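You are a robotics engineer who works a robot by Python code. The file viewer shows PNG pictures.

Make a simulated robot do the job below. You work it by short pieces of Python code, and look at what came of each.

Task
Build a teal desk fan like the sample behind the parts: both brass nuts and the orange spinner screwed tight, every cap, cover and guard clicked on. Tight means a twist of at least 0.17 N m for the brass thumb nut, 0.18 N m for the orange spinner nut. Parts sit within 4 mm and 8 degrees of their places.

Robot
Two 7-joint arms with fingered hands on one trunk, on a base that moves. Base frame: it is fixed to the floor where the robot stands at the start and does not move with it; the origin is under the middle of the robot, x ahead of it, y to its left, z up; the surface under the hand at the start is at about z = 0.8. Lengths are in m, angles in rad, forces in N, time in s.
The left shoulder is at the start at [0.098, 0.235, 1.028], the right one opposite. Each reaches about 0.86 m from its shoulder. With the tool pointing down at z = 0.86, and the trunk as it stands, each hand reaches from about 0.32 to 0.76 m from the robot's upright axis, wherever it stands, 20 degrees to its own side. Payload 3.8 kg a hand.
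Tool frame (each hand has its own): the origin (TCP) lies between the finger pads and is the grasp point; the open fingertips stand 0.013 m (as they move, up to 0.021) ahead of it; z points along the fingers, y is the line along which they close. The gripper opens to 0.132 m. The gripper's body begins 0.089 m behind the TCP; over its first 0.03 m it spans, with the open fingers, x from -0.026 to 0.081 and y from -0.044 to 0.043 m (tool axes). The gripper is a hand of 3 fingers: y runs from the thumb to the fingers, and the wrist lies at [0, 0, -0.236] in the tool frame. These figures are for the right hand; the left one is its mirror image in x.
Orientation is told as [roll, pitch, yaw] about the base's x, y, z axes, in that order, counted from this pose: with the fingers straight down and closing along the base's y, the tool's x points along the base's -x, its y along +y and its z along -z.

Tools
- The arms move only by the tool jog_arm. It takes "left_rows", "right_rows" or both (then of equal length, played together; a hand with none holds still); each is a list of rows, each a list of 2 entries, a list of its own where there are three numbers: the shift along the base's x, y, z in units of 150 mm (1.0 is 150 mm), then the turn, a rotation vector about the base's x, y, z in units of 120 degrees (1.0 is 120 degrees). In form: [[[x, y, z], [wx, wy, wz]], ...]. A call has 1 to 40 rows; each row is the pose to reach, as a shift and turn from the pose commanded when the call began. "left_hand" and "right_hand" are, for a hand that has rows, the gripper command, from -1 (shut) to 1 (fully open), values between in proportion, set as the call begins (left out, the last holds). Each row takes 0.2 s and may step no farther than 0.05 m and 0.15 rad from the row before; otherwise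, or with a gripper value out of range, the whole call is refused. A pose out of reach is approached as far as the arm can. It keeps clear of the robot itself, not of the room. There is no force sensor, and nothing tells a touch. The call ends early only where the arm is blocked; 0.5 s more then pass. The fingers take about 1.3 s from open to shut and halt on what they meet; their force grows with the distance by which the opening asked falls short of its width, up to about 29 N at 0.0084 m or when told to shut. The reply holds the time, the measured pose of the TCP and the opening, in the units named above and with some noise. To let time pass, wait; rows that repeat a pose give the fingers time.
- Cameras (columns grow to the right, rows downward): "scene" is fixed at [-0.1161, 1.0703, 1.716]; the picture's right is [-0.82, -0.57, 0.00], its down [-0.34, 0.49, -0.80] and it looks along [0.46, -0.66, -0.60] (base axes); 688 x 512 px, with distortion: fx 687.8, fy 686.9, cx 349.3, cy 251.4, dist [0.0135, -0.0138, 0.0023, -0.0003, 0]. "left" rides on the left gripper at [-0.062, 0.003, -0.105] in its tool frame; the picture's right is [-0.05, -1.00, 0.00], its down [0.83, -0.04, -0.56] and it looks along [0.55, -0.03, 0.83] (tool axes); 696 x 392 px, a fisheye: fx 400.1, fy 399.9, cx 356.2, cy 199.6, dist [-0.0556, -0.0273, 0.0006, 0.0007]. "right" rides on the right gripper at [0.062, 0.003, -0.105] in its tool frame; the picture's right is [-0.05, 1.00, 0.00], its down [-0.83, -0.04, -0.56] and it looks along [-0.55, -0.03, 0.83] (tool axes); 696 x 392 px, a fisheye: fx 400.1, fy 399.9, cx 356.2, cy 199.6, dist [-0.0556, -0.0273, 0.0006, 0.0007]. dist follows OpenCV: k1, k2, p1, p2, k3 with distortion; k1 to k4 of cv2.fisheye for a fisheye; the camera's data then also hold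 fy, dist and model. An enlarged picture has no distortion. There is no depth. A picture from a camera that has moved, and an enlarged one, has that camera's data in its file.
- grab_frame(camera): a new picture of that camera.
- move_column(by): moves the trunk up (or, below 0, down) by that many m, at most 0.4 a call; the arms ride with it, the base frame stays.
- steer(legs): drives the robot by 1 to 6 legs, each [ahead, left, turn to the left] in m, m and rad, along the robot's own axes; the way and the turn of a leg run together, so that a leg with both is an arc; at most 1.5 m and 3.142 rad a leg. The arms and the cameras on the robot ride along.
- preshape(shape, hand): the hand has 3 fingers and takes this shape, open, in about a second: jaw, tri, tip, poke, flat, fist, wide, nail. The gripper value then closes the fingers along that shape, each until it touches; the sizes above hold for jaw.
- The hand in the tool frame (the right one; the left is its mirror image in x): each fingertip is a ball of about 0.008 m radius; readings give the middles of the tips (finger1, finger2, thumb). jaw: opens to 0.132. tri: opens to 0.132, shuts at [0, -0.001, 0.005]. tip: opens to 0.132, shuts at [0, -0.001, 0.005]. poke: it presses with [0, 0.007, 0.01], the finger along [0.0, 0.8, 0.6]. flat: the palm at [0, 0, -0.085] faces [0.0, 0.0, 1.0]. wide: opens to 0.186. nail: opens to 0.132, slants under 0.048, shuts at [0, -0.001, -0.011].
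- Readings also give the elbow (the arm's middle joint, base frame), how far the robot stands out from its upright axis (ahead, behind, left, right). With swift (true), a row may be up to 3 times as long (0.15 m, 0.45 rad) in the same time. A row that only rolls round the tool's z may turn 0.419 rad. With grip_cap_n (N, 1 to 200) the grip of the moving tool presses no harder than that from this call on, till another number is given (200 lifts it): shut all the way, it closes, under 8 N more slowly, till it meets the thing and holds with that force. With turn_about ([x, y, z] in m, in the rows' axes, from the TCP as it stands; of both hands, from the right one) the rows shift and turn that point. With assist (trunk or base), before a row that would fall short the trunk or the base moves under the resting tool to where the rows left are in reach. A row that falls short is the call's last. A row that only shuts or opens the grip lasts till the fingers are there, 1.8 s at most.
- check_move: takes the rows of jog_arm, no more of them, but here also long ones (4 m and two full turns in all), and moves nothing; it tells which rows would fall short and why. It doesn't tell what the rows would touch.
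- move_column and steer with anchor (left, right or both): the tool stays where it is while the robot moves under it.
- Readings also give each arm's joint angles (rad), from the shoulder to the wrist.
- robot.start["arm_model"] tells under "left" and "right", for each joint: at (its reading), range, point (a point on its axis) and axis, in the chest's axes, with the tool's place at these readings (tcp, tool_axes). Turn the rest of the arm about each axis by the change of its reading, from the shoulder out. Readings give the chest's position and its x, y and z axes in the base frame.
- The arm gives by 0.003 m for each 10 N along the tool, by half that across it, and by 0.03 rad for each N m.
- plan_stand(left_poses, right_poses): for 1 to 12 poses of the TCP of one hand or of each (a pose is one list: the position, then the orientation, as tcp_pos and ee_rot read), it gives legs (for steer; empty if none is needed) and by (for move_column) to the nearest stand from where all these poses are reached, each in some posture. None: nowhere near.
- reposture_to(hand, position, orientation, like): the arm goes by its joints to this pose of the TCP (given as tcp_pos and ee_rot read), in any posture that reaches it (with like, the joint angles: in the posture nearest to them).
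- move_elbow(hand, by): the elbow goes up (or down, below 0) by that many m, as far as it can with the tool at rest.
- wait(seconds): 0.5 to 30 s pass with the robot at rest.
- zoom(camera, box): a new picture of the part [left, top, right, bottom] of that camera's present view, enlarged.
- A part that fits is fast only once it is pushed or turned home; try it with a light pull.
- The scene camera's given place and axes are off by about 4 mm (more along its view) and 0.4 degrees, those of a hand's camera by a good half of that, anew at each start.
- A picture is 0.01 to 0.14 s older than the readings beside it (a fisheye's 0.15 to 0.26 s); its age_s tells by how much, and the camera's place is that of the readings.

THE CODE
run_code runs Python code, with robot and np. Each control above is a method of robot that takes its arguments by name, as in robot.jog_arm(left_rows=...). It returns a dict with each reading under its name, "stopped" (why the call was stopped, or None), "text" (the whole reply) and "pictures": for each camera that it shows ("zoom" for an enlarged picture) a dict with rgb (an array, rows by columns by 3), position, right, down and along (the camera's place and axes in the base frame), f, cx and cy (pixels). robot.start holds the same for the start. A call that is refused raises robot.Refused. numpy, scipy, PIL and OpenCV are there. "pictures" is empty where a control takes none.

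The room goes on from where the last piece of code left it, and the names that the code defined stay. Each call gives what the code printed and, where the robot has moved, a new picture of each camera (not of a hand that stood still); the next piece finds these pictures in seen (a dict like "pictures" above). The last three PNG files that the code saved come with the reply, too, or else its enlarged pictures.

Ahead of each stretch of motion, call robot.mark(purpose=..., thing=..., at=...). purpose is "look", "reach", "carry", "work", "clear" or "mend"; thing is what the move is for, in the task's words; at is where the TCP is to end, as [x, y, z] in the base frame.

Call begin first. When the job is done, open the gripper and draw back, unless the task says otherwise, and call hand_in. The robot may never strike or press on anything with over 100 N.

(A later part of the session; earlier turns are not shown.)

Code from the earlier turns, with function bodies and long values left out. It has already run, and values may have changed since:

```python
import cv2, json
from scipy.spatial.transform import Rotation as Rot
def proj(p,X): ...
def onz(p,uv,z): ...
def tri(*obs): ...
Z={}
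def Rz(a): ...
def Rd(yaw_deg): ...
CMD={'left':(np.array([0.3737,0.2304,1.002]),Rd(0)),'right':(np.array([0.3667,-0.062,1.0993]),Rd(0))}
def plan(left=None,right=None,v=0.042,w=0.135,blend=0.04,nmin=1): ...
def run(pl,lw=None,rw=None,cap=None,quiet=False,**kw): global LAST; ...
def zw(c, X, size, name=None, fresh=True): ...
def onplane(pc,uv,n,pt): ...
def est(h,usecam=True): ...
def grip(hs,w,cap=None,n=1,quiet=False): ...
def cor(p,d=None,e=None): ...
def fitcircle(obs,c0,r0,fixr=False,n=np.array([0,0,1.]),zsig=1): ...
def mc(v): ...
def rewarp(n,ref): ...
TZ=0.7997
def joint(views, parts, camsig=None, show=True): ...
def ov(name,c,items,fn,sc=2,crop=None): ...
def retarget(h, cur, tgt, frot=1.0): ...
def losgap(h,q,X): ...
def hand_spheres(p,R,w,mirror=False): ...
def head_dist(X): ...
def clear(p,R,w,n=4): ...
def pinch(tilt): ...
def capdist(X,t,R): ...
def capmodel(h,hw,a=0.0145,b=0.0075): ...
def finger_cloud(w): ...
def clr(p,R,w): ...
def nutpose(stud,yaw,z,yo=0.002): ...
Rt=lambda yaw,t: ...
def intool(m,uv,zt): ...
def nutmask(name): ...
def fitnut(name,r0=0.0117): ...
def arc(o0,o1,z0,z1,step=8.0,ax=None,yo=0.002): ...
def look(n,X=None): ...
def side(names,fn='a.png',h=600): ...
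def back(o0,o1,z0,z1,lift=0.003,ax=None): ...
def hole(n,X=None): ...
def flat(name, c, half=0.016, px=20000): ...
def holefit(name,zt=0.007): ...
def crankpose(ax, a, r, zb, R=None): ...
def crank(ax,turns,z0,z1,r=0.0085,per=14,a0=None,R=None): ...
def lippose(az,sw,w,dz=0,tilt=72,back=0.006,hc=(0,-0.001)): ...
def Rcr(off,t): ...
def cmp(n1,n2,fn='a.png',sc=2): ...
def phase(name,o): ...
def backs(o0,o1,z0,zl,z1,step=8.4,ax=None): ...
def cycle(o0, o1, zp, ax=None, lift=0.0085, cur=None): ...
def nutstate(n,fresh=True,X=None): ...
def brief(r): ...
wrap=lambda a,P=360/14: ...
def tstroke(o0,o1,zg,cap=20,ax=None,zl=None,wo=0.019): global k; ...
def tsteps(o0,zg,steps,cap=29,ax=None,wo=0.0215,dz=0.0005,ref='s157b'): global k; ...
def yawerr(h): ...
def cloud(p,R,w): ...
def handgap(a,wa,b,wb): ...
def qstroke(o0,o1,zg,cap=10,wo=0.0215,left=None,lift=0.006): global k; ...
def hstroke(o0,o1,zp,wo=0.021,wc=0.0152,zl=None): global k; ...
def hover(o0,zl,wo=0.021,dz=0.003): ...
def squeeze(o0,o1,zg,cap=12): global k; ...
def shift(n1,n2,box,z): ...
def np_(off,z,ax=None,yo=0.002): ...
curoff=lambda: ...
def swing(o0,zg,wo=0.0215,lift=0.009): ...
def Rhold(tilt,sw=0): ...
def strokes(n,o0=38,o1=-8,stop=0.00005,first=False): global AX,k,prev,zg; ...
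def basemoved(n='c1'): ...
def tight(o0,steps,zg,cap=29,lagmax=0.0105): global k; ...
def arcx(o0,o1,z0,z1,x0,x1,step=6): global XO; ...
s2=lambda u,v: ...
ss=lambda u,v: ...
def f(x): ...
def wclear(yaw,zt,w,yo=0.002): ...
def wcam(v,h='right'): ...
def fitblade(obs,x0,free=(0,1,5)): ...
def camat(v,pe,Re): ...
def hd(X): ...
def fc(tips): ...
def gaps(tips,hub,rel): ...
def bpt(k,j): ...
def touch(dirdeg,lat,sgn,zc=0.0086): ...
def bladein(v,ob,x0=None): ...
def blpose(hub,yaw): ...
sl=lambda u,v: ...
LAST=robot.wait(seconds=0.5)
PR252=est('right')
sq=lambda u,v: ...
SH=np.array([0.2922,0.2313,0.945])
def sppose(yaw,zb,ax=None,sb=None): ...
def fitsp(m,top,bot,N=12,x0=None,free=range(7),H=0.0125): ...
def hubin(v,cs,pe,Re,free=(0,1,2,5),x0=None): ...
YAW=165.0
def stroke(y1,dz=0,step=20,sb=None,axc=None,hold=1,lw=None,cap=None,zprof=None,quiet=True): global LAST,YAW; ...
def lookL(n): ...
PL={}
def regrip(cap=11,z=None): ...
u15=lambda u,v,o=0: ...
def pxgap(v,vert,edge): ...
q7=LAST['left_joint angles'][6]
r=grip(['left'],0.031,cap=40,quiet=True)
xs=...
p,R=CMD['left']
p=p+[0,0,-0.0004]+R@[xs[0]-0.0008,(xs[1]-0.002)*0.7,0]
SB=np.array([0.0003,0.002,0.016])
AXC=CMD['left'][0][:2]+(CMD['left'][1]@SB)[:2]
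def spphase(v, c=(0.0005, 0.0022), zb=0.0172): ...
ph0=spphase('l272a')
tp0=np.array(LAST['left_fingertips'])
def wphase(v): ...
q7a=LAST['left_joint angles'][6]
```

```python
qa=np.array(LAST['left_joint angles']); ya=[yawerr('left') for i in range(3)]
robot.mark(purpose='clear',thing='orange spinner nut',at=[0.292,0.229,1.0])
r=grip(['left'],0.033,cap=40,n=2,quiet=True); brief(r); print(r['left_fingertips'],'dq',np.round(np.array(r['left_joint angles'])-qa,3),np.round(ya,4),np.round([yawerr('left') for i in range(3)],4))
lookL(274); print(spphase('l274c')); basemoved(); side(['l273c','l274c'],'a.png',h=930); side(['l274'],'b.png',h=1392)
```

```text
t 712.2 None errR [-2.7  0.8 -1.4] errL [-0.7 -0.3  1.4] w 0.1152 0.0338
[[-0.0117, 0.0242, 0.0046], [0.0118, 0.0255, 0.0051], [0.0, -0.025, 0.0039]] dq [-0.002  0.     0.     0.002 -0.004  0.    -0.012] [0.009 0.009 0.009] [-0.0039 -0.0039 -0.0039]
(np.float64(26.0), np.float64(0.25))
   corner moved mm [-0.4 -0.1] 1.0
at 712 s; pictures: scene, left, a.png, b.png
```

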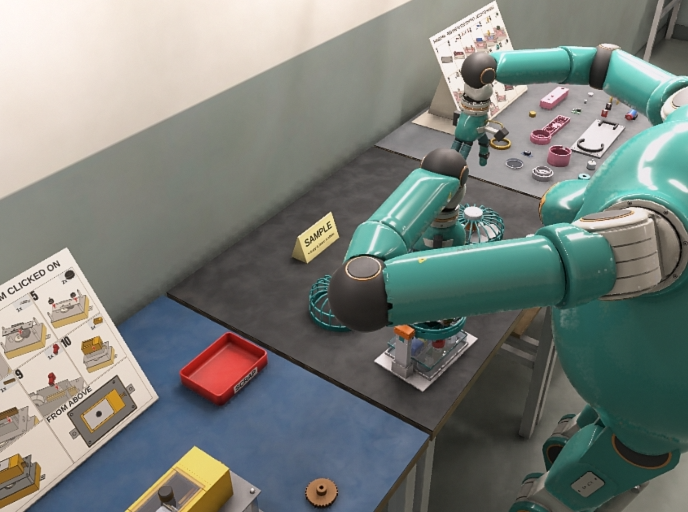

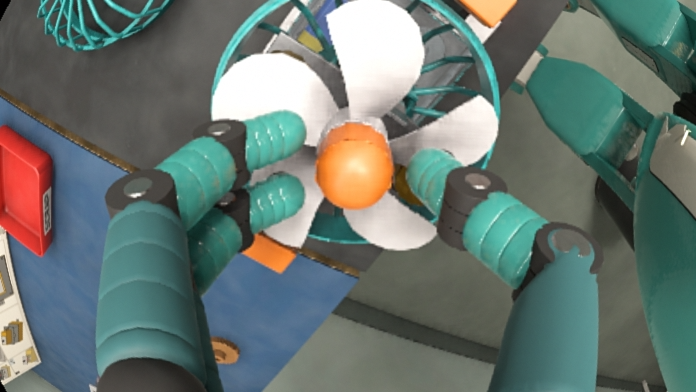

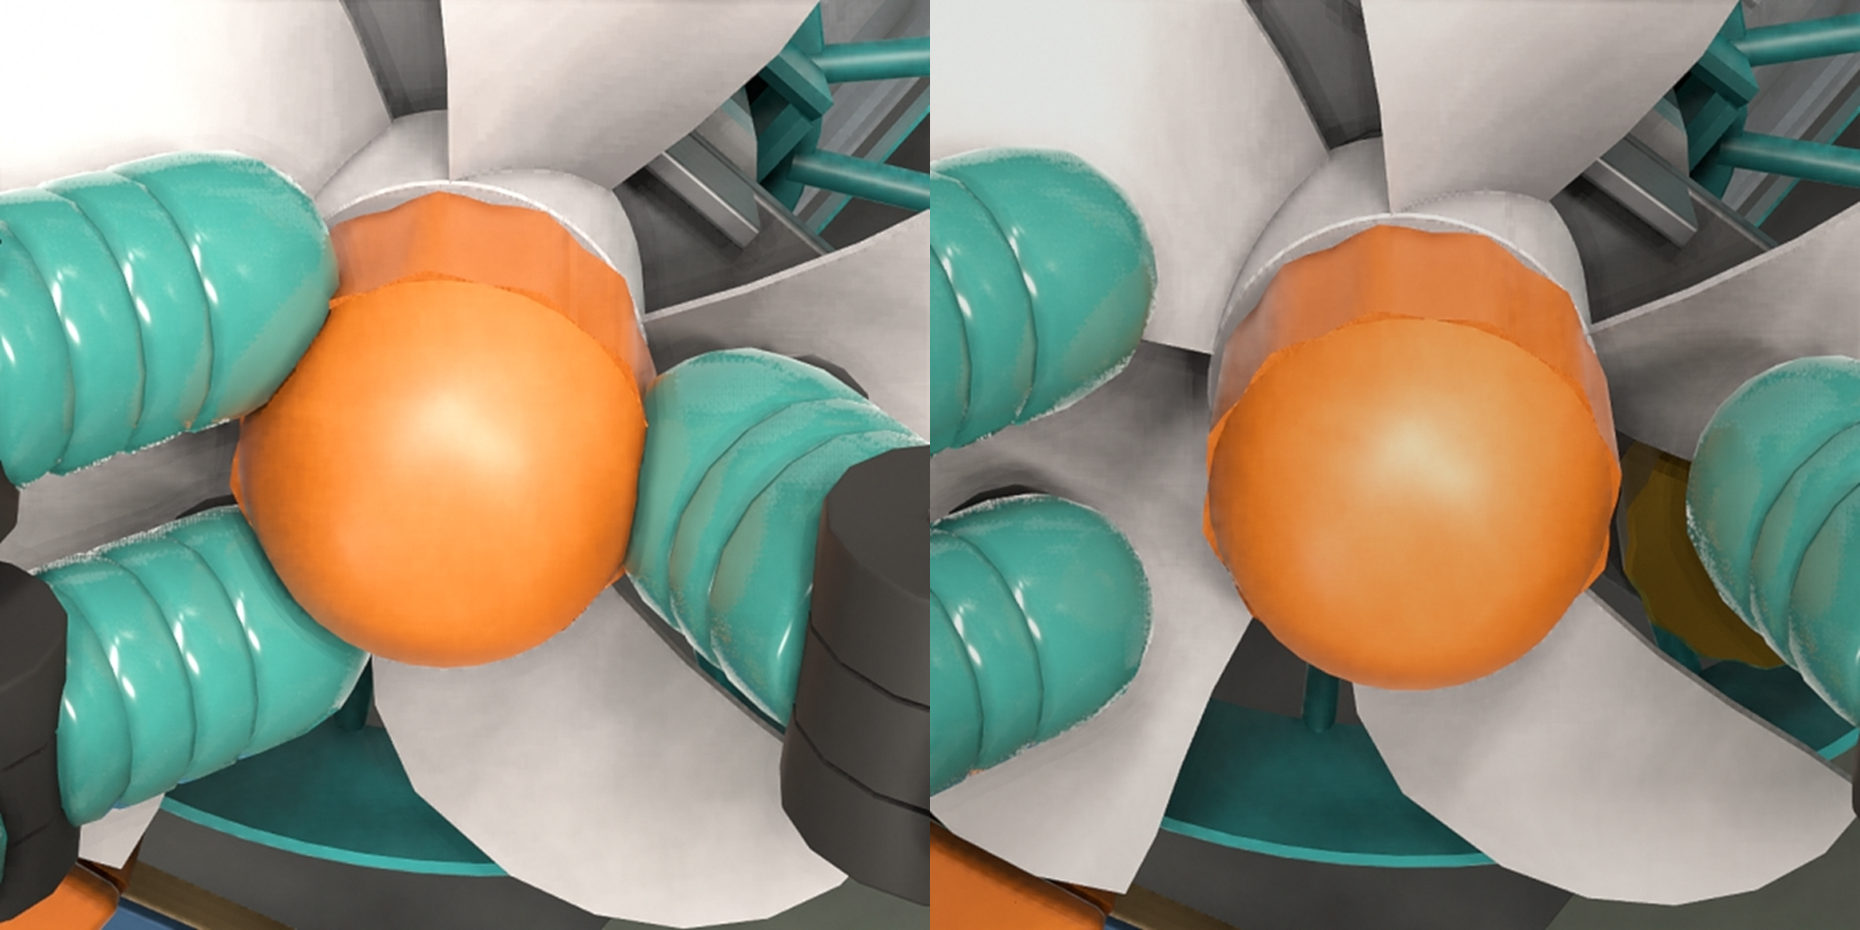

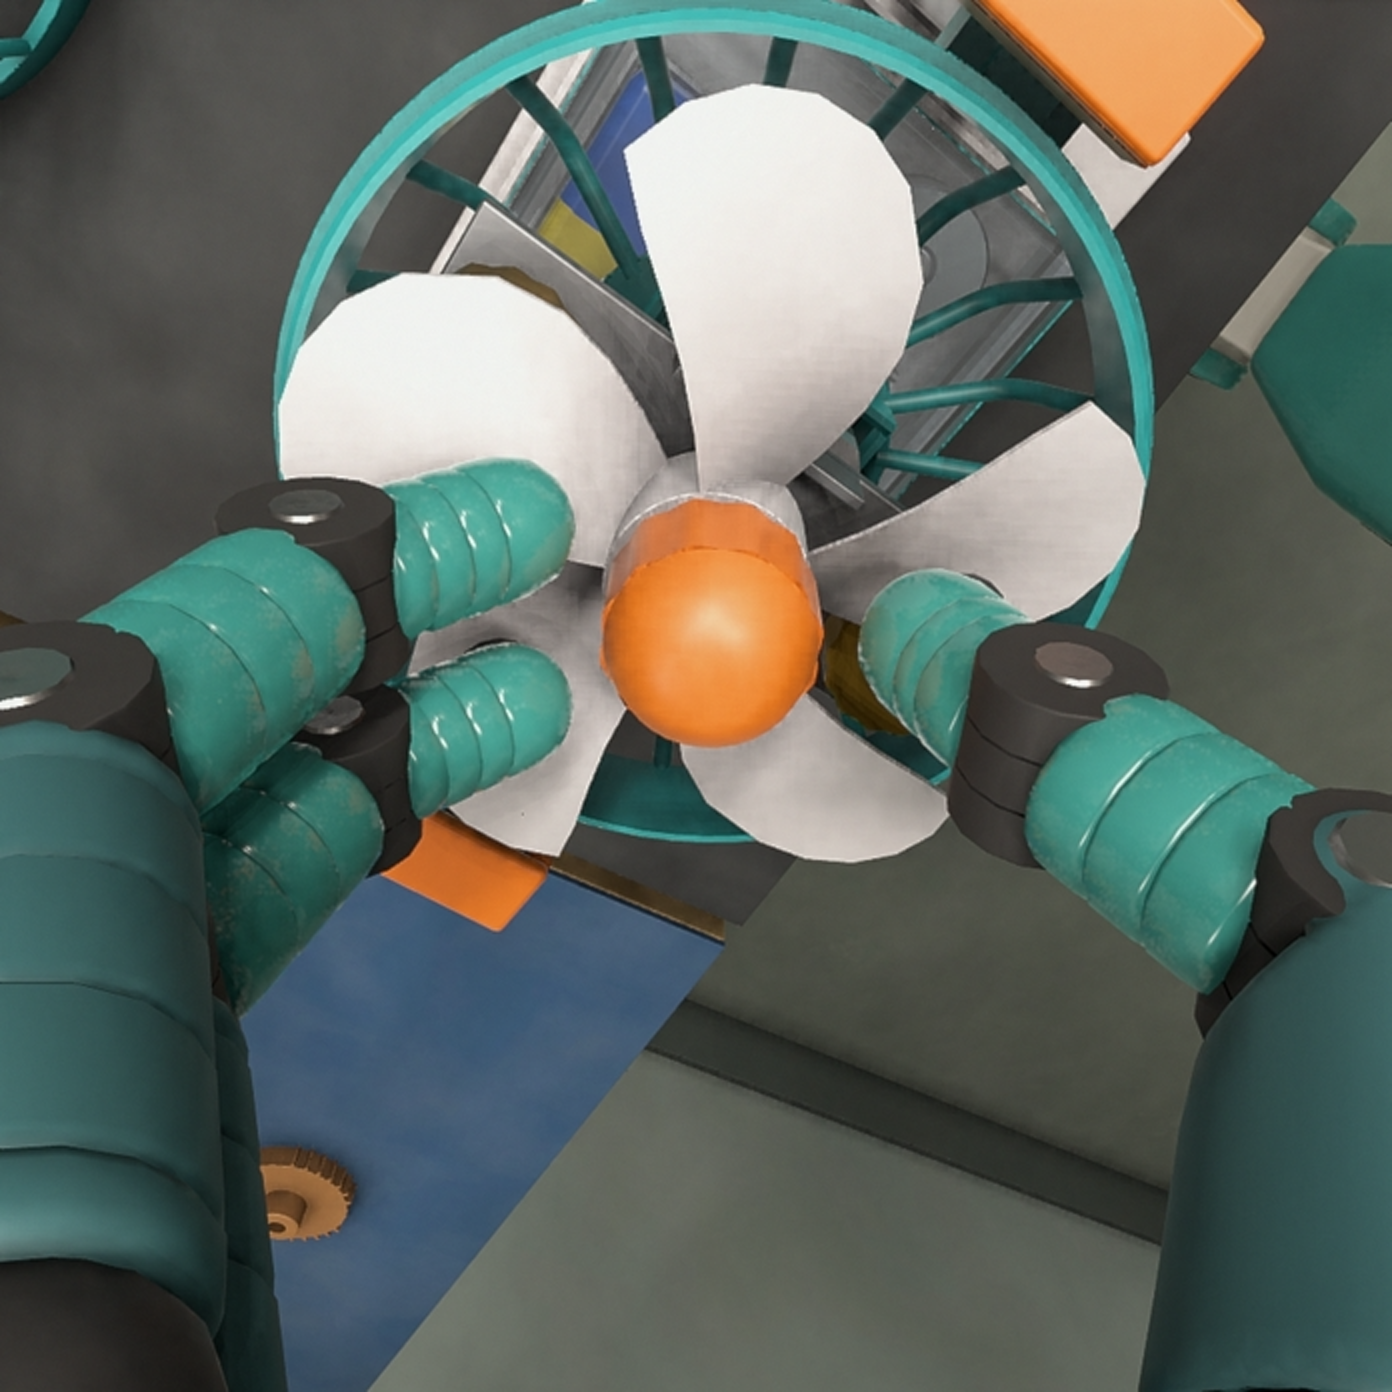

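```python
pe,Re=PL[274]
X=hubin('l274',{0:(624,152),4:(1090,402),2:(560,853)},pe,Re,x0=[0.292,0.231,0.919,0,0,np.radians(-50)])
print(np.degrees(X[5])%72)
for k in range(5): print(np.round(proj(camat('l274',pe,Re),X[:3]+Rz(X[5])@bpt(k,0))[0]*2))
zw('scene',(0.29,0.25,0.82),0.22,'s274'); pS=cor(Z['s274'],e=np.zeros(6)); side(['s274'],'a.png',h=1020)
cs=[onz(pS,s2(*u),TZ+0.003) for u in[(145,652),(712,1000),(1343,388)]]; print(np.round(cs,4),np.degrees(np.arctan2(*(cs[0]-cs[1])[1::-1])),np.degrees(np.arctan2(*(cs[1]-cs[2])[1::-1]))-90,(cs[0]+cs[2])/2)
```

```text
[0.292  0.2309 0.9171] [  0.    0.  -50.4] res [-0.1 -0.1  0.   0.2  0.1 -0.1]
  hub top in tool [ 1.6  1.2 17.9]
21.638944350708854
[623. 151.]
[306. 529.]
[560. 852.]
[956. 800.]
[1090.  402.]
[[0.3565 0.3114 0.8027]
 [0.2461 0.3236 0.8027]
 [0.2269 0.1489 0.8027]] -6.326492204259945 -6.241184673822673 [0.2917 0.2301 0.8027]
at 712 s; pictures: a.png
```

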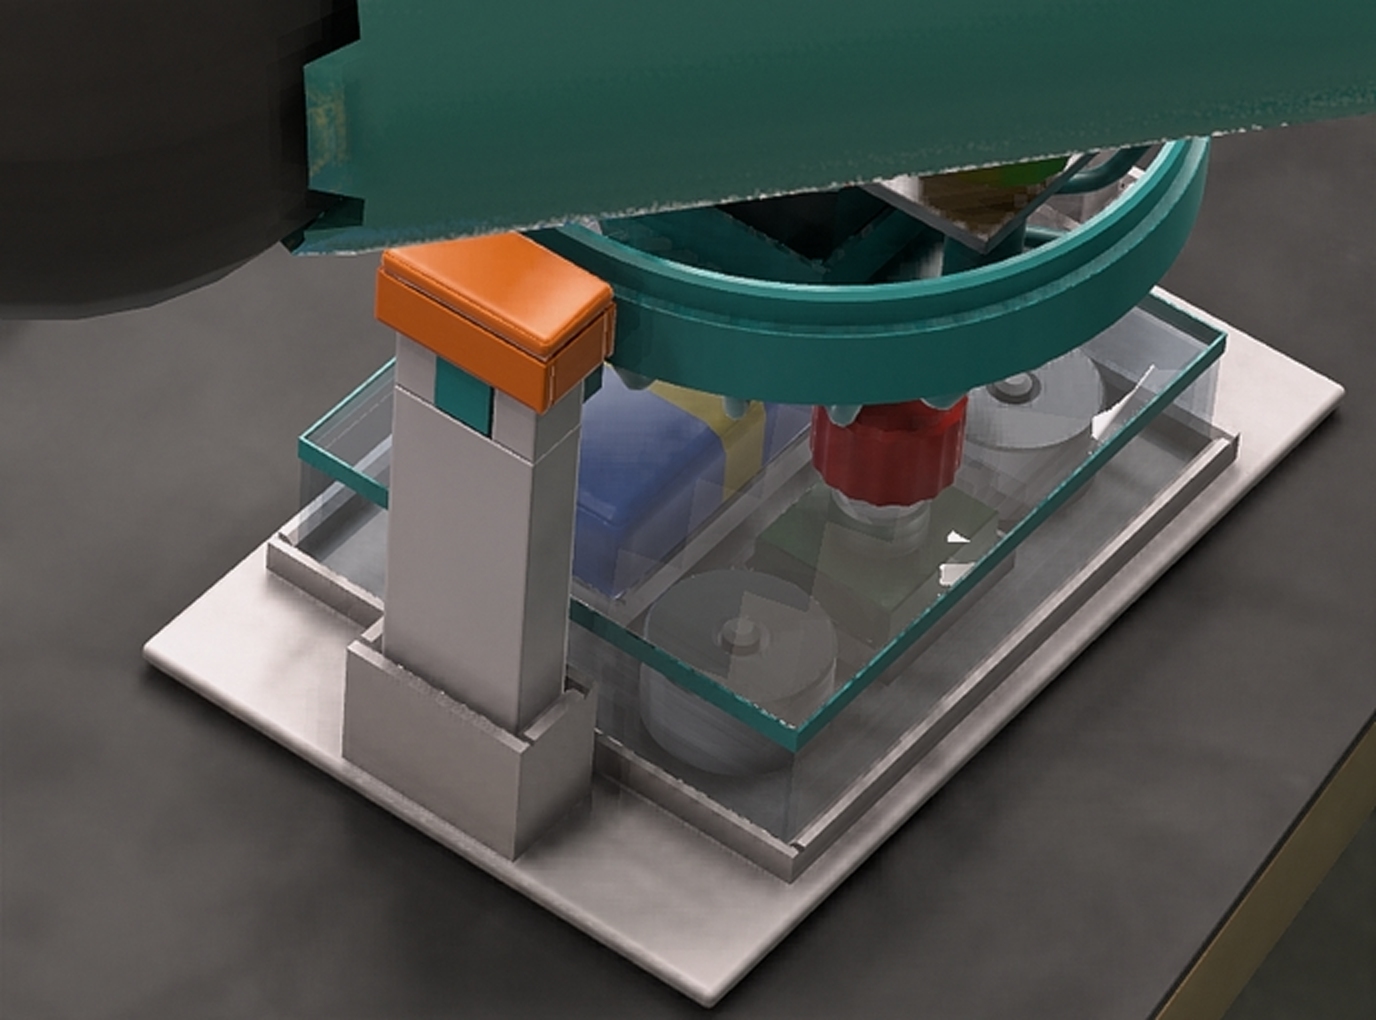

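```python
tps=LAST['left_fingertips']; tt=[tps[1],tps[0],tps[2]]
for hz in(0.017,0.014,0.012):
    for rel in(59,52,45,40,35,30,25,20):
        g=gaps(tt,np.array([0.001,0.0015,hz]),rel); k=min(g,key=lambda k:g[k][1]); k2=min(g,key=lambda k:g[k][0]); print(hz,rel,k,g[k],k2,g[k2])
```

```text
0.017 59 f-nail [4.6, 4.6] f-nail [4.6, 4.6]
0.017 52 f+nail [8.5, 5.5] f-nail [6.1, 5.8]
0.017 45 f+nail [5.6, 4.5] f+nail [5.6, 4.5]
0.017 40 f+nail [4.2, 3.8] f+nail [4.2, 3.8]
0.017 35 f+nail [3.8, 3.8] f+nail [3.8, 3.8]
0.017 30 f+tip [4.8, 4.5] f+nail [4.7, 4.6]
0.017 25 f+nail [4.7, 4.2] f+tip [4.4, 4.3]
0.017 20 f+nail [3.8, 3.8] f+nail [3.8, 3.8]
0.014 59 f-nail [1.9, 1.8] f-nail [1.9, 1.8]
0.014 52 f-nail [3.4, 3.0] f-nail [3.4, 3.0]
0.014 45 f+nail [4.0, 1.6] f+nail [4.0, 1.6]
0.014 40 f+nail [1.7, 0.9] f+nail [1.7, 0.9]
0.014 35 f+nail [0.9, 0.9] f+nail [0.9, 0.9]
0.014 30 f+tip [1.9, 1.6] f+tip [1.9, 1.6]
0.014 25 f+tip [1.4, 1.3] f+tip [1.4, 1.3]
0.014 20 f+nail [0.8, 0.8] f+nail [0.8, 0.8]
0.012 59 f-nail [0.1, -0.1] f-nail [0.1, -0.1]
0.012 52 f-nail [1.6, 1.1] f-nail [1.6, 1.1]
0.012 45 f+nail [3.7, 1.2] f-nail [3.2, 2.4]
0.012 40 f+nail [1.2, -1.0] f+nail [1.2, -1.0]
0.012 35 f+nail [-0.6, -1.0] f+nail [-0.6, -1.0]
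0.012 30 f+tip [0.1, -0.4] f+tip [0.1, -0.4]
0.012 25 f+tip [-0.6, -0.7] f+tip [-0.6, -0.7]
0.012 20 f+nail [-0.4, -1.2] f+tip [-0.5, -0.5]
at 712 s; pictures: none, as the robot has not moved
```

```python
for hz in(0.011,0.0095):
    for rel in(56,53,50,47,44,41,38):
        g=gaps(tt,np.array([0.001,0.0015,hz]),rel); print(hz,rel,g)
```

```text
0.011 56 {'f+tip': [6.0, 4.2], 'f+nail': [6.2, 5.1], 'f-tip': [2.4, 1.6], 'f-nail': [-0.1, -0.5], 'thtip': [4.1, 3.1], 'thnail': [4.3, 3.7]}
0.011 53 {'f+tip': [6.6, 3.5], 'f+nail': [6.9, 5.2], 'f-tip': [3.0, 2.1], 'f-nail': [0.6, 0.0], 'thtip': [4.7, 3.6], 'thnail': [5.0, 4.3]}
0.011 50 {'f+tip': [5.6, 2.2], 'f+nail': [6.4, 3.8], 'f-tip': [3.7, 2.6], 'f-nail': [1.2, 0.5], 'thtip': [5.3, 4.1], 'thnail': [5.7, 4.9]}
0.011 47 {'f+tip': [4.6, 0.8], 'f+nail': [4.9, 2.3], 'f-tip': [4.3, 3.1], 'f-nail': [1.8, 1.1], 'thtip': [6.0, 4.5], 'thnail': [6.4, 5.6]}
0.011 44 {'f+tip': [3.5, 0.4], 'f+nail': [3.4, 0.7], 'f-tip': [5.0, 3.5], 'f-nail': [2.5, 1.6], 'thtip': [6.6, 5.0], 'thnail': [7.1, 6.2]}
0.011 41 {'f+tip': [2.4, 0.1], 'f+nail': [2.0, -0.8], 'f-tip': [5.6, 4.0], 'f-nail': [3.2, 2.2], 'thtip': [7.3, 4.4], 'thnail': [7.8, 6.8]}
0.011 38 {'f+tip': [1.4, -0.3], 'f+nail': [0.9, -2.1], 'f-tip': [6.3, 4.5], 'f-nail': [3.8, 2.7], 'thtip': [7.0, 3.1], 'thnail': [8.5, 7.4]}
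0.0095 56 {'f+tip': [4.7, 2.9], 'f+nail': [4.9, 3.7], 'f-tip': [1.1, 0.2], 'f-nail': [0.1, -1.9], 'thtip': [2.7, 1.7], 'thnail': [3.0, 2.3]}
0.0095 53 {'f+tip': [5.3, 3.5], 'f+nail': [5.5, 4.4], 'f-tip': [1.7, 0.7], 'f-nail': [-0.5, -1.4], 'thtip': [3.4, 2.2], 'thnail': [3.6, 2.9]}
0.0095 50 {'f+tip': [5.0, 2.2], 'f+nail': [6.2, 3.5], 'f-tip': [2.4, 1.2], 'f-nail': [0.0, -0.9], 'thtip': [4.0, 2.7], 'thnail': [4.4, 3.5]}
0.0095 47 {'f+tip': [3.9, 0.8], 'f+nail': [4.8, 2.5], 'f-tip': [3.0, 1.7], 'f-nail': [0.5, -0.3], 'thtip': [4.7, 3.2], 'thnail': [5.0, 4.2]}
0.0095 44 {'f+tip': [2.7, -0.5], 'f+nail': [3.3, 1.3], 'f-tip': [3.7, 2.2], 'f-nail': [1.2, 0.2], 'thtip': [5.3, 3.7], 'thnail': [5.7, 4.8]}
0.0095 41 {'f+tip': [1.6, -1.4], 'f+nail': [2.1, 0.1], 'f-tip': [4.3, 2.7], 'f-nail': [1.8, 0.8], 'thtip': [6.0, 4.2], 'thnail': [6.4, 5.4]}
0.0095 38 {'f+tip': [0.5, -1.7], 'f+nail': [1.5, -1.2], 'f-tip': [5.0, 3.2], 'f-nail': [2.5, 1.3], 'thtip': [6.3, 3.1], 'thnail': [7.1, 6.0]}
at 712 s; pictures: none, as the robot has not moved
```

```python
robot.mark(purpose='mend',thing='white blade',at=[0.292,0.229,0.942])
SB=np.array([0.001,0.0015,0.016]); AXC=CMD['left'][0][:2]+(CMD['left'][1]@SB)[:2]
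pe,Re=stroke(YAW-22,step=5,hold=2,zprof=lambda s:-0.0063*float(np.clip((s-0.05)/0.45,0,1))); basemoved()
lookL(275); side(['l275'],'a.png',h=1392)
```

```text
t 714.1 yaw -85 est [0.2902 0.2297 0.943 ] err [-2.   0.6  1.7] yawerr -0.0019 q [1.269, 1.129, -1.016, 2.379, -1.62, 1.632, -1.55] tips [[-0.0124, 0.0254, 0.0048], [0.0118, 0.0255, 0.0051], [0.0, -0.025, 0.0039]] 0.0334
   corner moved mm [-0.4 -0.1] 1.0
at 714 s; pictures: scene, left, a.png
```

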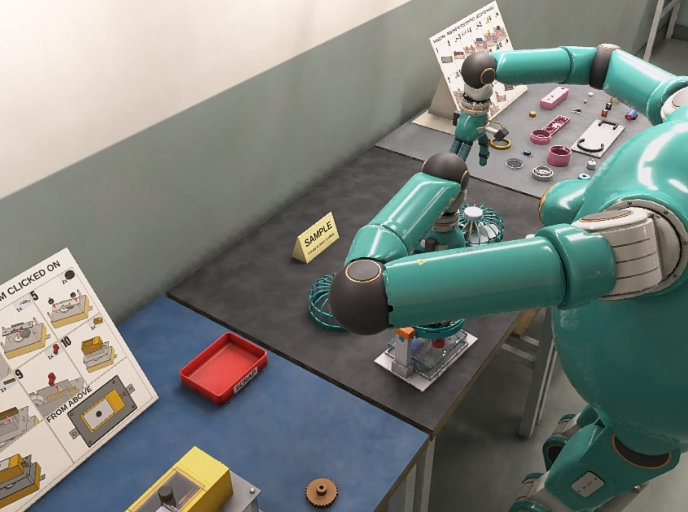

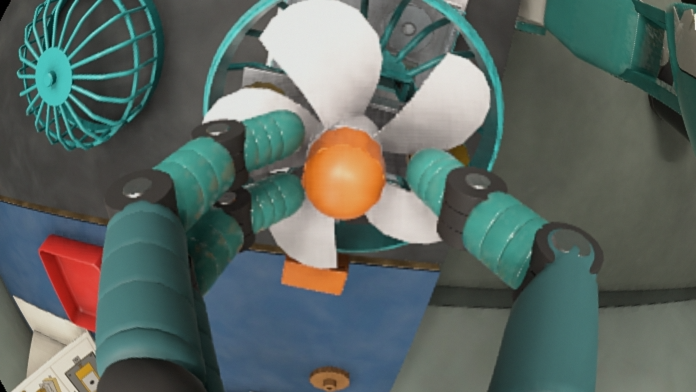

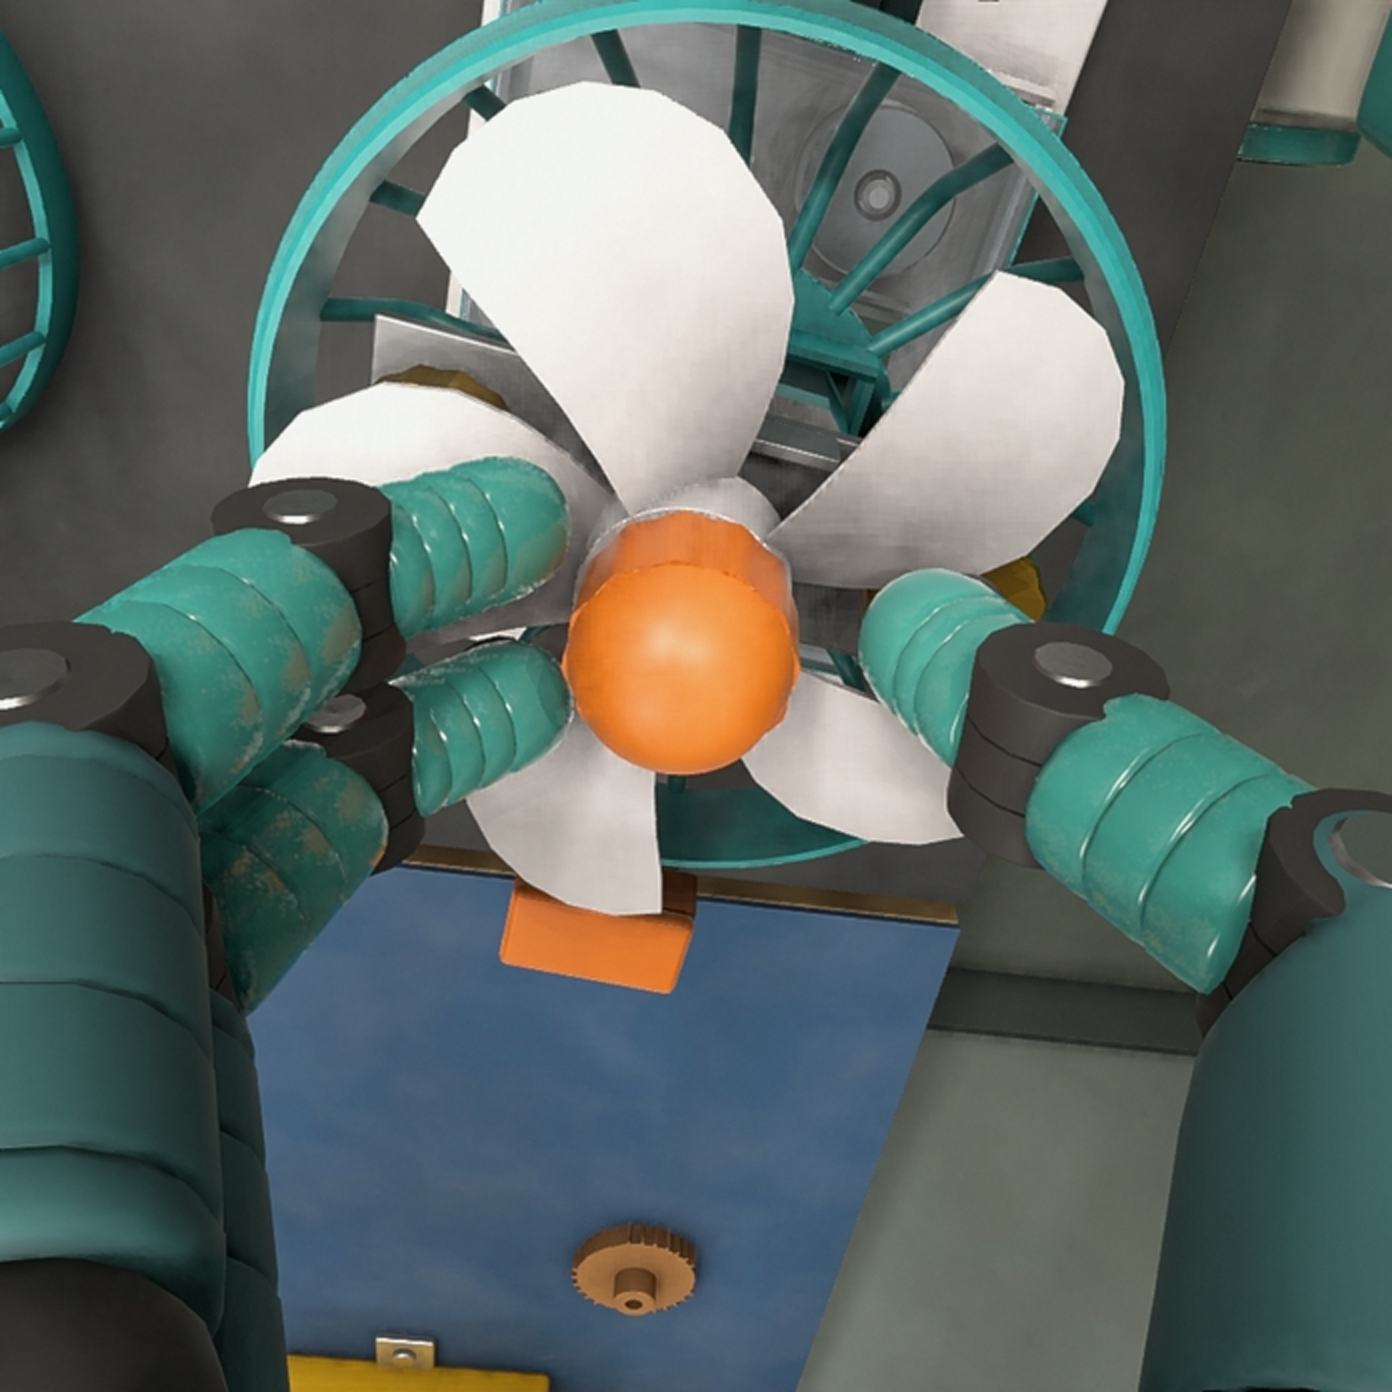

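```python
X=hubin('l275',{0:(416,216),4:(997,270),2:(662,913)},*PL[275],x0=[0.292,0.231,0.919,0,0,np.radians(-50)]); print(np.degrees(X[5])%72)
pc=camat('l275',*PL[275]); a=onz(pc,s2(376,315),0.905); b=onz(pc,s2(515,350),0.905); print('strap',np.degrees(np.arctan2(*(a-b)[1::-1])))
pc=camat('l274',*PL[274]); a=onz(pc,s2(485,202),0.905); b=onz(pc,s2(670,338),0.905); print('strap',np.degrees(np.arctan2(*(a-b)[1::-1])))
```

```text
[0.2944 0.2301 0.9197] [  0.    0.  -50.6] res [-1.   1.1  1.4 -0.  -0.6 -1.5]
  hub top in tool [0.1 4.2 9.3]
21.391287288198868
strap -6.113199430740416
strap -6.285763973907843
at 714 s; pictures: none, as the robot has not moved
```

```python
pe,Re=stroke(YAW-6,step=3,hold=2,dz=0.0008); basemoved()
lookL(276); side(['l276'],'a.png',h=1392)
```

```text
t 715.4 yaw -91 est [0.2917 0.23   0.9434] err [-0.4  0.8  1.3] yawerr -0.0006 q [1.269, 1.133, -1.014, 2.374, -1.613, 1.63, -1.663] tips [[-0.012, 0.0241, 0.0052], [0.0118, 0.0238, 0.0047], [-0.0006, -0.0253, 0.0046]] 0.0334
   corner moved mm [-0.4 -0.1] 1.0
at 715 s; pictures: scene, left, a.png
```

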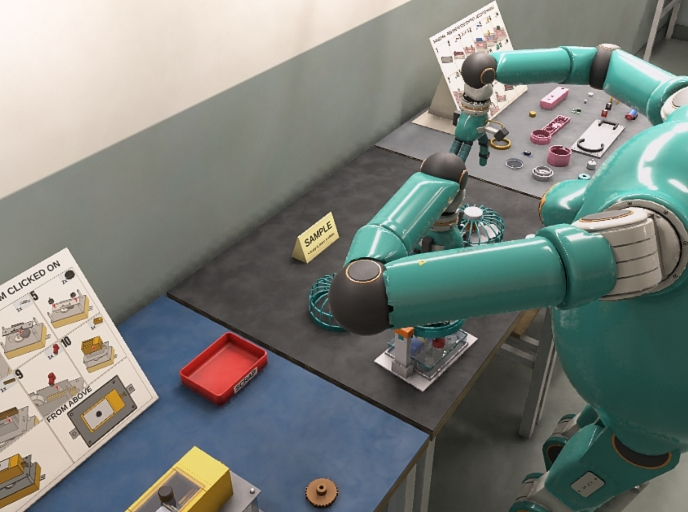

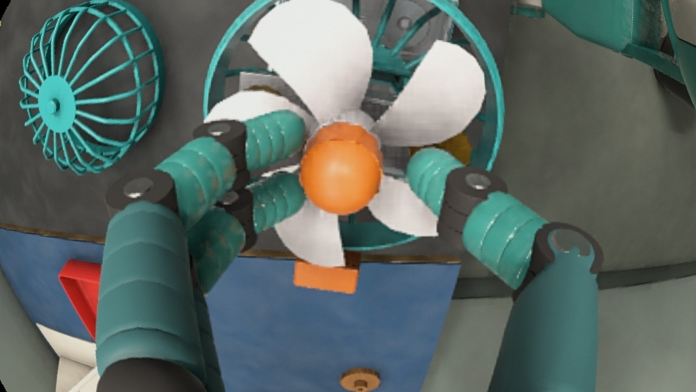

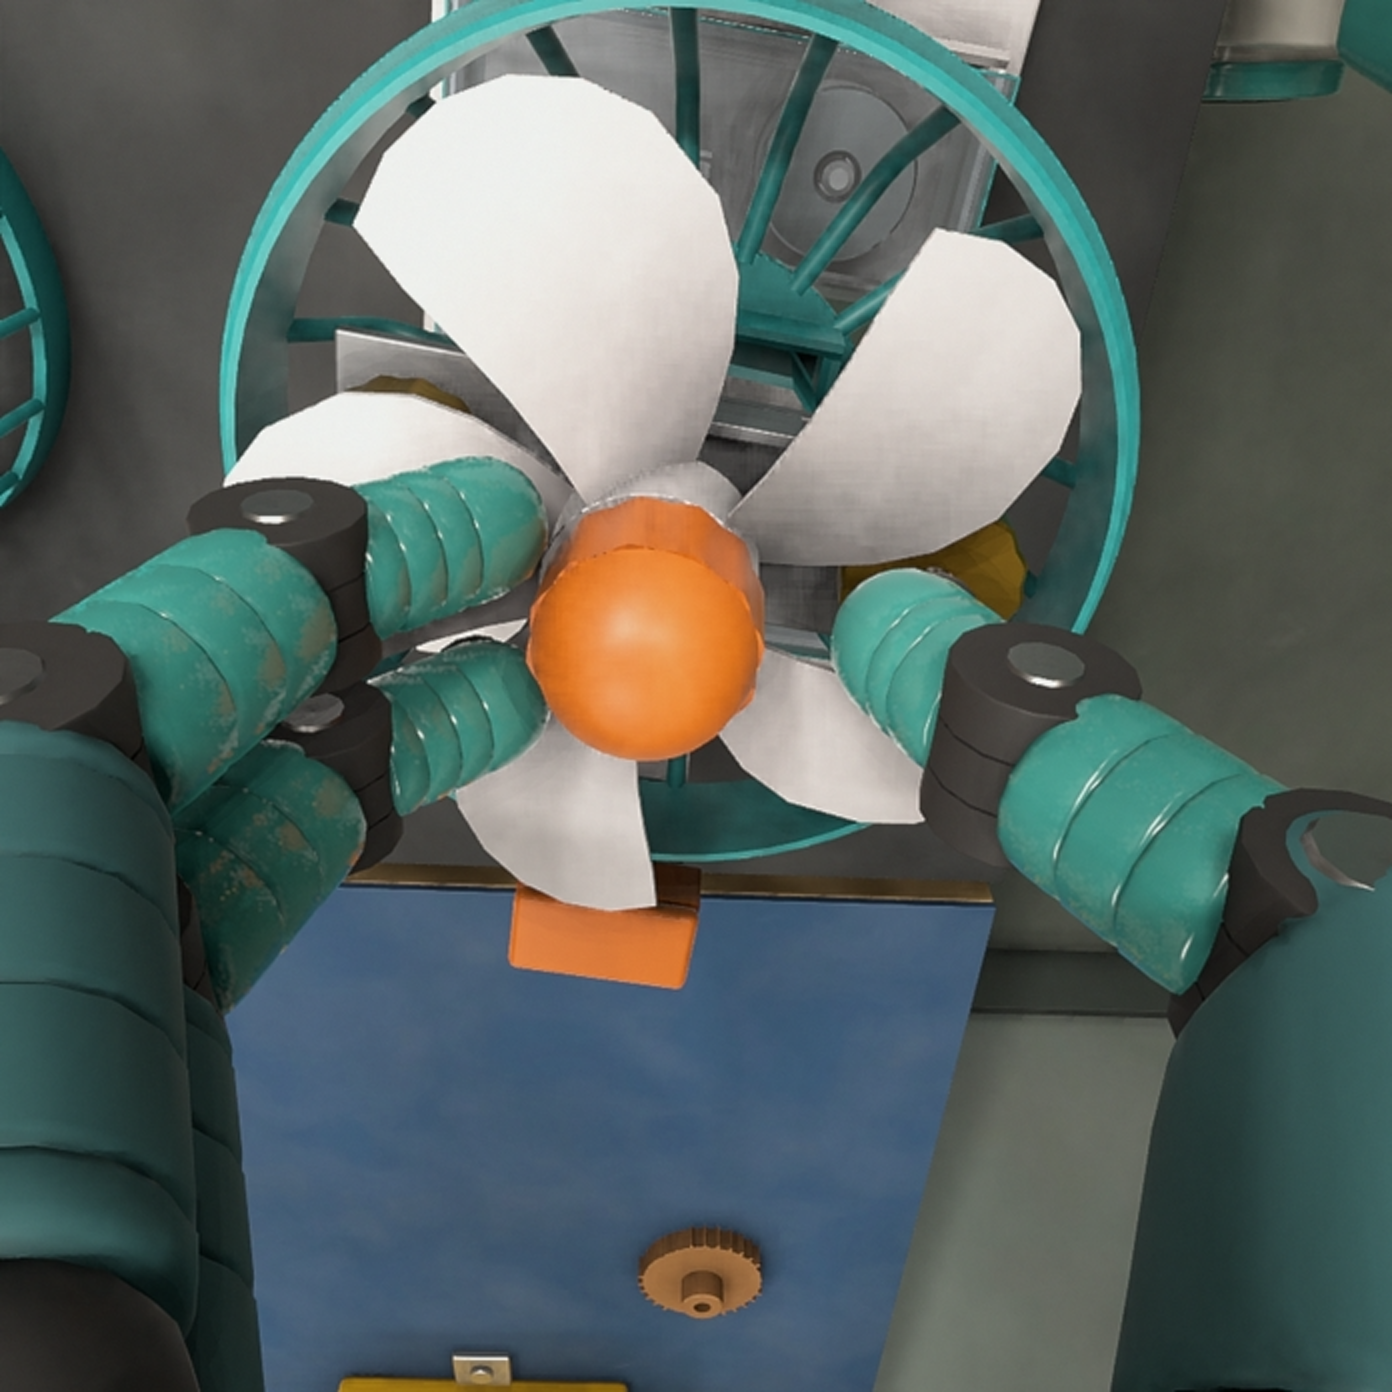

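```python
pc=camat('l276',*PL[276])
ob=[(bpt(0,0),(354,226)),(bpt(4,0),(937,228)),(bpt(2,0),(655,907)),(bpt(0,5),(655,113)),(bpt(4,5),(1081,397)),(bpt(0,2),(435,97)),(bpt(4,2),(1051,276))]
X=fitblade([(pc,P,s2(*uv)) for P,uv in ob],[0.294,0.231,0.919,0,0,np.radians(-50)],range(6)); print(np.degrees(X[5])%72)
a=onz(pc,s2(336,329),0.903); b=onz(pc,s2(465,351),0.903); print('strap',np.degrees(np.arctan2(*(a-b)[1::-1])))
```

```text
[0.2955 0.2283 0.9195] [  0.2  -0.  -50.9] res [ -0.6   1.1   2.5  -5.4   7.7  -3.5  -2.6  -3.7 -10.6  17.7   1.2   0.6   3.3  -5.4]
21.147817524264845
strap -7.539074932686549
at 715 s; pictures: none, as the robot has not moved
```

```python
pS=cor(Z['s252fg'],e=np.zeros(6)); pR=camat('r252fg',*PR252)
peg,res=tri((pS,s2(735,284)),(pR,s2(645,1024))); print('peg top',peg,res)
hubc=fitcircle([(pS,[s2(*u) for u in[(562,322),(600,258),(680,220),(740,213),(820,230),(890,280),(907,330),(880,385),(800,427),(727,434),(650,420),(590,383)]]),(pR,[s2(*u) for u in[(474,972),(510,908),(590,873),(645,867),(720,878),(790,915),(818,970),(790,1030),(720,1072),(650,1081),(570,1068),(505,1030)]])],np.array([0.489,0.228,0.859]),0.02)
def rz(p,uv,c,az):   # point on the vertical half-plane at azimuth az through c
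    n=np.array([-np.sin(az),np.cos(az),0]); X=onplane(p,uv,n,np.r_[c[:2],0.8]); return X
mid=fitcircle([(pS,[s2(*u) for u in[(260,612),(350,700),(480,770),(630,803),(790,803),(950,775),(1090,715),(1185,635)]]),(pR,[s2(*u) for u in[(185,672),(265,582),(390,512),(710,468),(870,497),(1010,565),(1098,668)]])],np.array([0.489,0.228,0.837]),0.063)
low=fitcircle([(pS,[s2(*u) for u in[(265,785),(350,870),(480,940),(630,975),(790,975),(950,948),(1085,888),(1185,800)]]),(pR,[s2(*u) for u in[(212,520),(280,445),(860,355),(980,415),(1062,510)]])],np.array([0.489,0.228,0.814]),0.063)
for uv in[(712,970),(552,950),(876,960)]:
    X=onz(pS,s2(*uv),low[2]); print('wire',np.degrees(np.arctan2(*(X-low[:3])[1::-1]))%18,np.linalg.norm(X-low[:3]))
p=Z['r_samp']; k=696/940; cs=onz(p,(467*k,187*k),0.974)
for uv in[(66,219),(95,337),(157,428),(232,492),(322,526),(422,528),(519,504),(616,447),(700,362),(766,254)]:
    X=onz(p,(uv[0]*k,uv[1]*k),0.945); print(round((np.degrees(np.arctan2(*(X-cs)[1::-1]))-74.8)%18,1),round(np.linalg.norm((X-cs)[:2]),4),end='; ')
```

```text
peg top [0.4901 0.2257 0.8651] [0.0002 0.0002]
circle [0.49   0.226  0.8591 0.0209] base mm [203.2   6.6 859.1] res [0, -1, 0, 1, -2, -2, 0, 1, 1, 0, 0, -1, 1, 1, 0, 0, -1, -1, -1, -1, 2, 1, 0, -1]
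circle [0.4903 0.2256 0.8371 0.0638] base mm [203.5   6.3 837.1] res [0, -1, 2, 0, -3, -2, -1, -2, 0, 1, 1, 1, 3, 3, -2]
circle [0.4907 0.2258 0.8097 0.0639] base mm [203.9   6.5 809.7] res [0, 0, 1, 1, -2, 0, 1, -1, 1, -1, 0, 2, -1]
wire 14.87572126134296 0.06214674880863494
wire 14.829805163003584 0.062295481383110654
wire 14.956428163406116 0.06290715546013491
0.8 0.0641; 1.1 0.0645; 1.4 0.0637; 1.2 0.0641; 1.0 0.0642; 1.4 0.0639; 0.8 0.0644; 1.0 0.0646; 0.8 0.0646; 0.4 0.0649;
at 715 s; pictures: none, as the robot has not moved
```

```python
robot.mark(purpose='clear',thing='white blade',at=[0.292,0.229,0.985])
p,R=CMD['left']
r=run({'left':[(p+[0,0,dz],Rd(y)) for dz,y in((0.002,-87),(0.008,-85),(0.022,-86),(0.040,-88))]},quiet=True); brief(r)
robot.mark(purpose='reach',thing='front guard',at=[0.490,0.226,0.838])
FG=np.array([0.4902,0.2258]); RG=Rd(-93.1)
hv=np.r_[FG,0.868]+[0.0015,-0.0005,0]
pl=plan(left=[((0.33,0.229,1.0),Rd(-90)),((0.475,0.226,0.985),RG),(hv,RG)],blend=0.05,v=0.036); pl['left']+=[pl['left'][-1]]*2
r=run(pl,lw=0.132,cap=40)
pe,Re=est('left'); PL[277]=(pe,Re); zw('left',(*FG,0.835),0.2,'l277'); zw('scene',(0.29,0.23,0.90),0.22,'s277'); side(['l277'],'a.png',h=1392); side(['s277'],'b.png',h=1020)
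```

```text
t 716.7 None errR [-2.6  0.6 -1.4] errL [-3.   0.9  1.6] w 0.1152 0.0338
t 719.3 stopped None
  left [0.4903 0.2262 0.8672] err mm [-1.4  0.9 -0.8] rpy [ -0.1   0.1 -93.4] rerr [ 0.002  0.002 -0.006] w 0.1315 elbow [0.293, 0.4467, 1.1248]
     q [1.314, 0.82, -1.133, 1.508, -1.761, 1.529, -2.271] tips [[-0.0121, 0.0741, 0.0052], [0.0114, 0.0739, 0.0054], [-0.0002, -0.0753, 0.0035]]
at 719 s; pictures: scene, left, a.png, b.png
```

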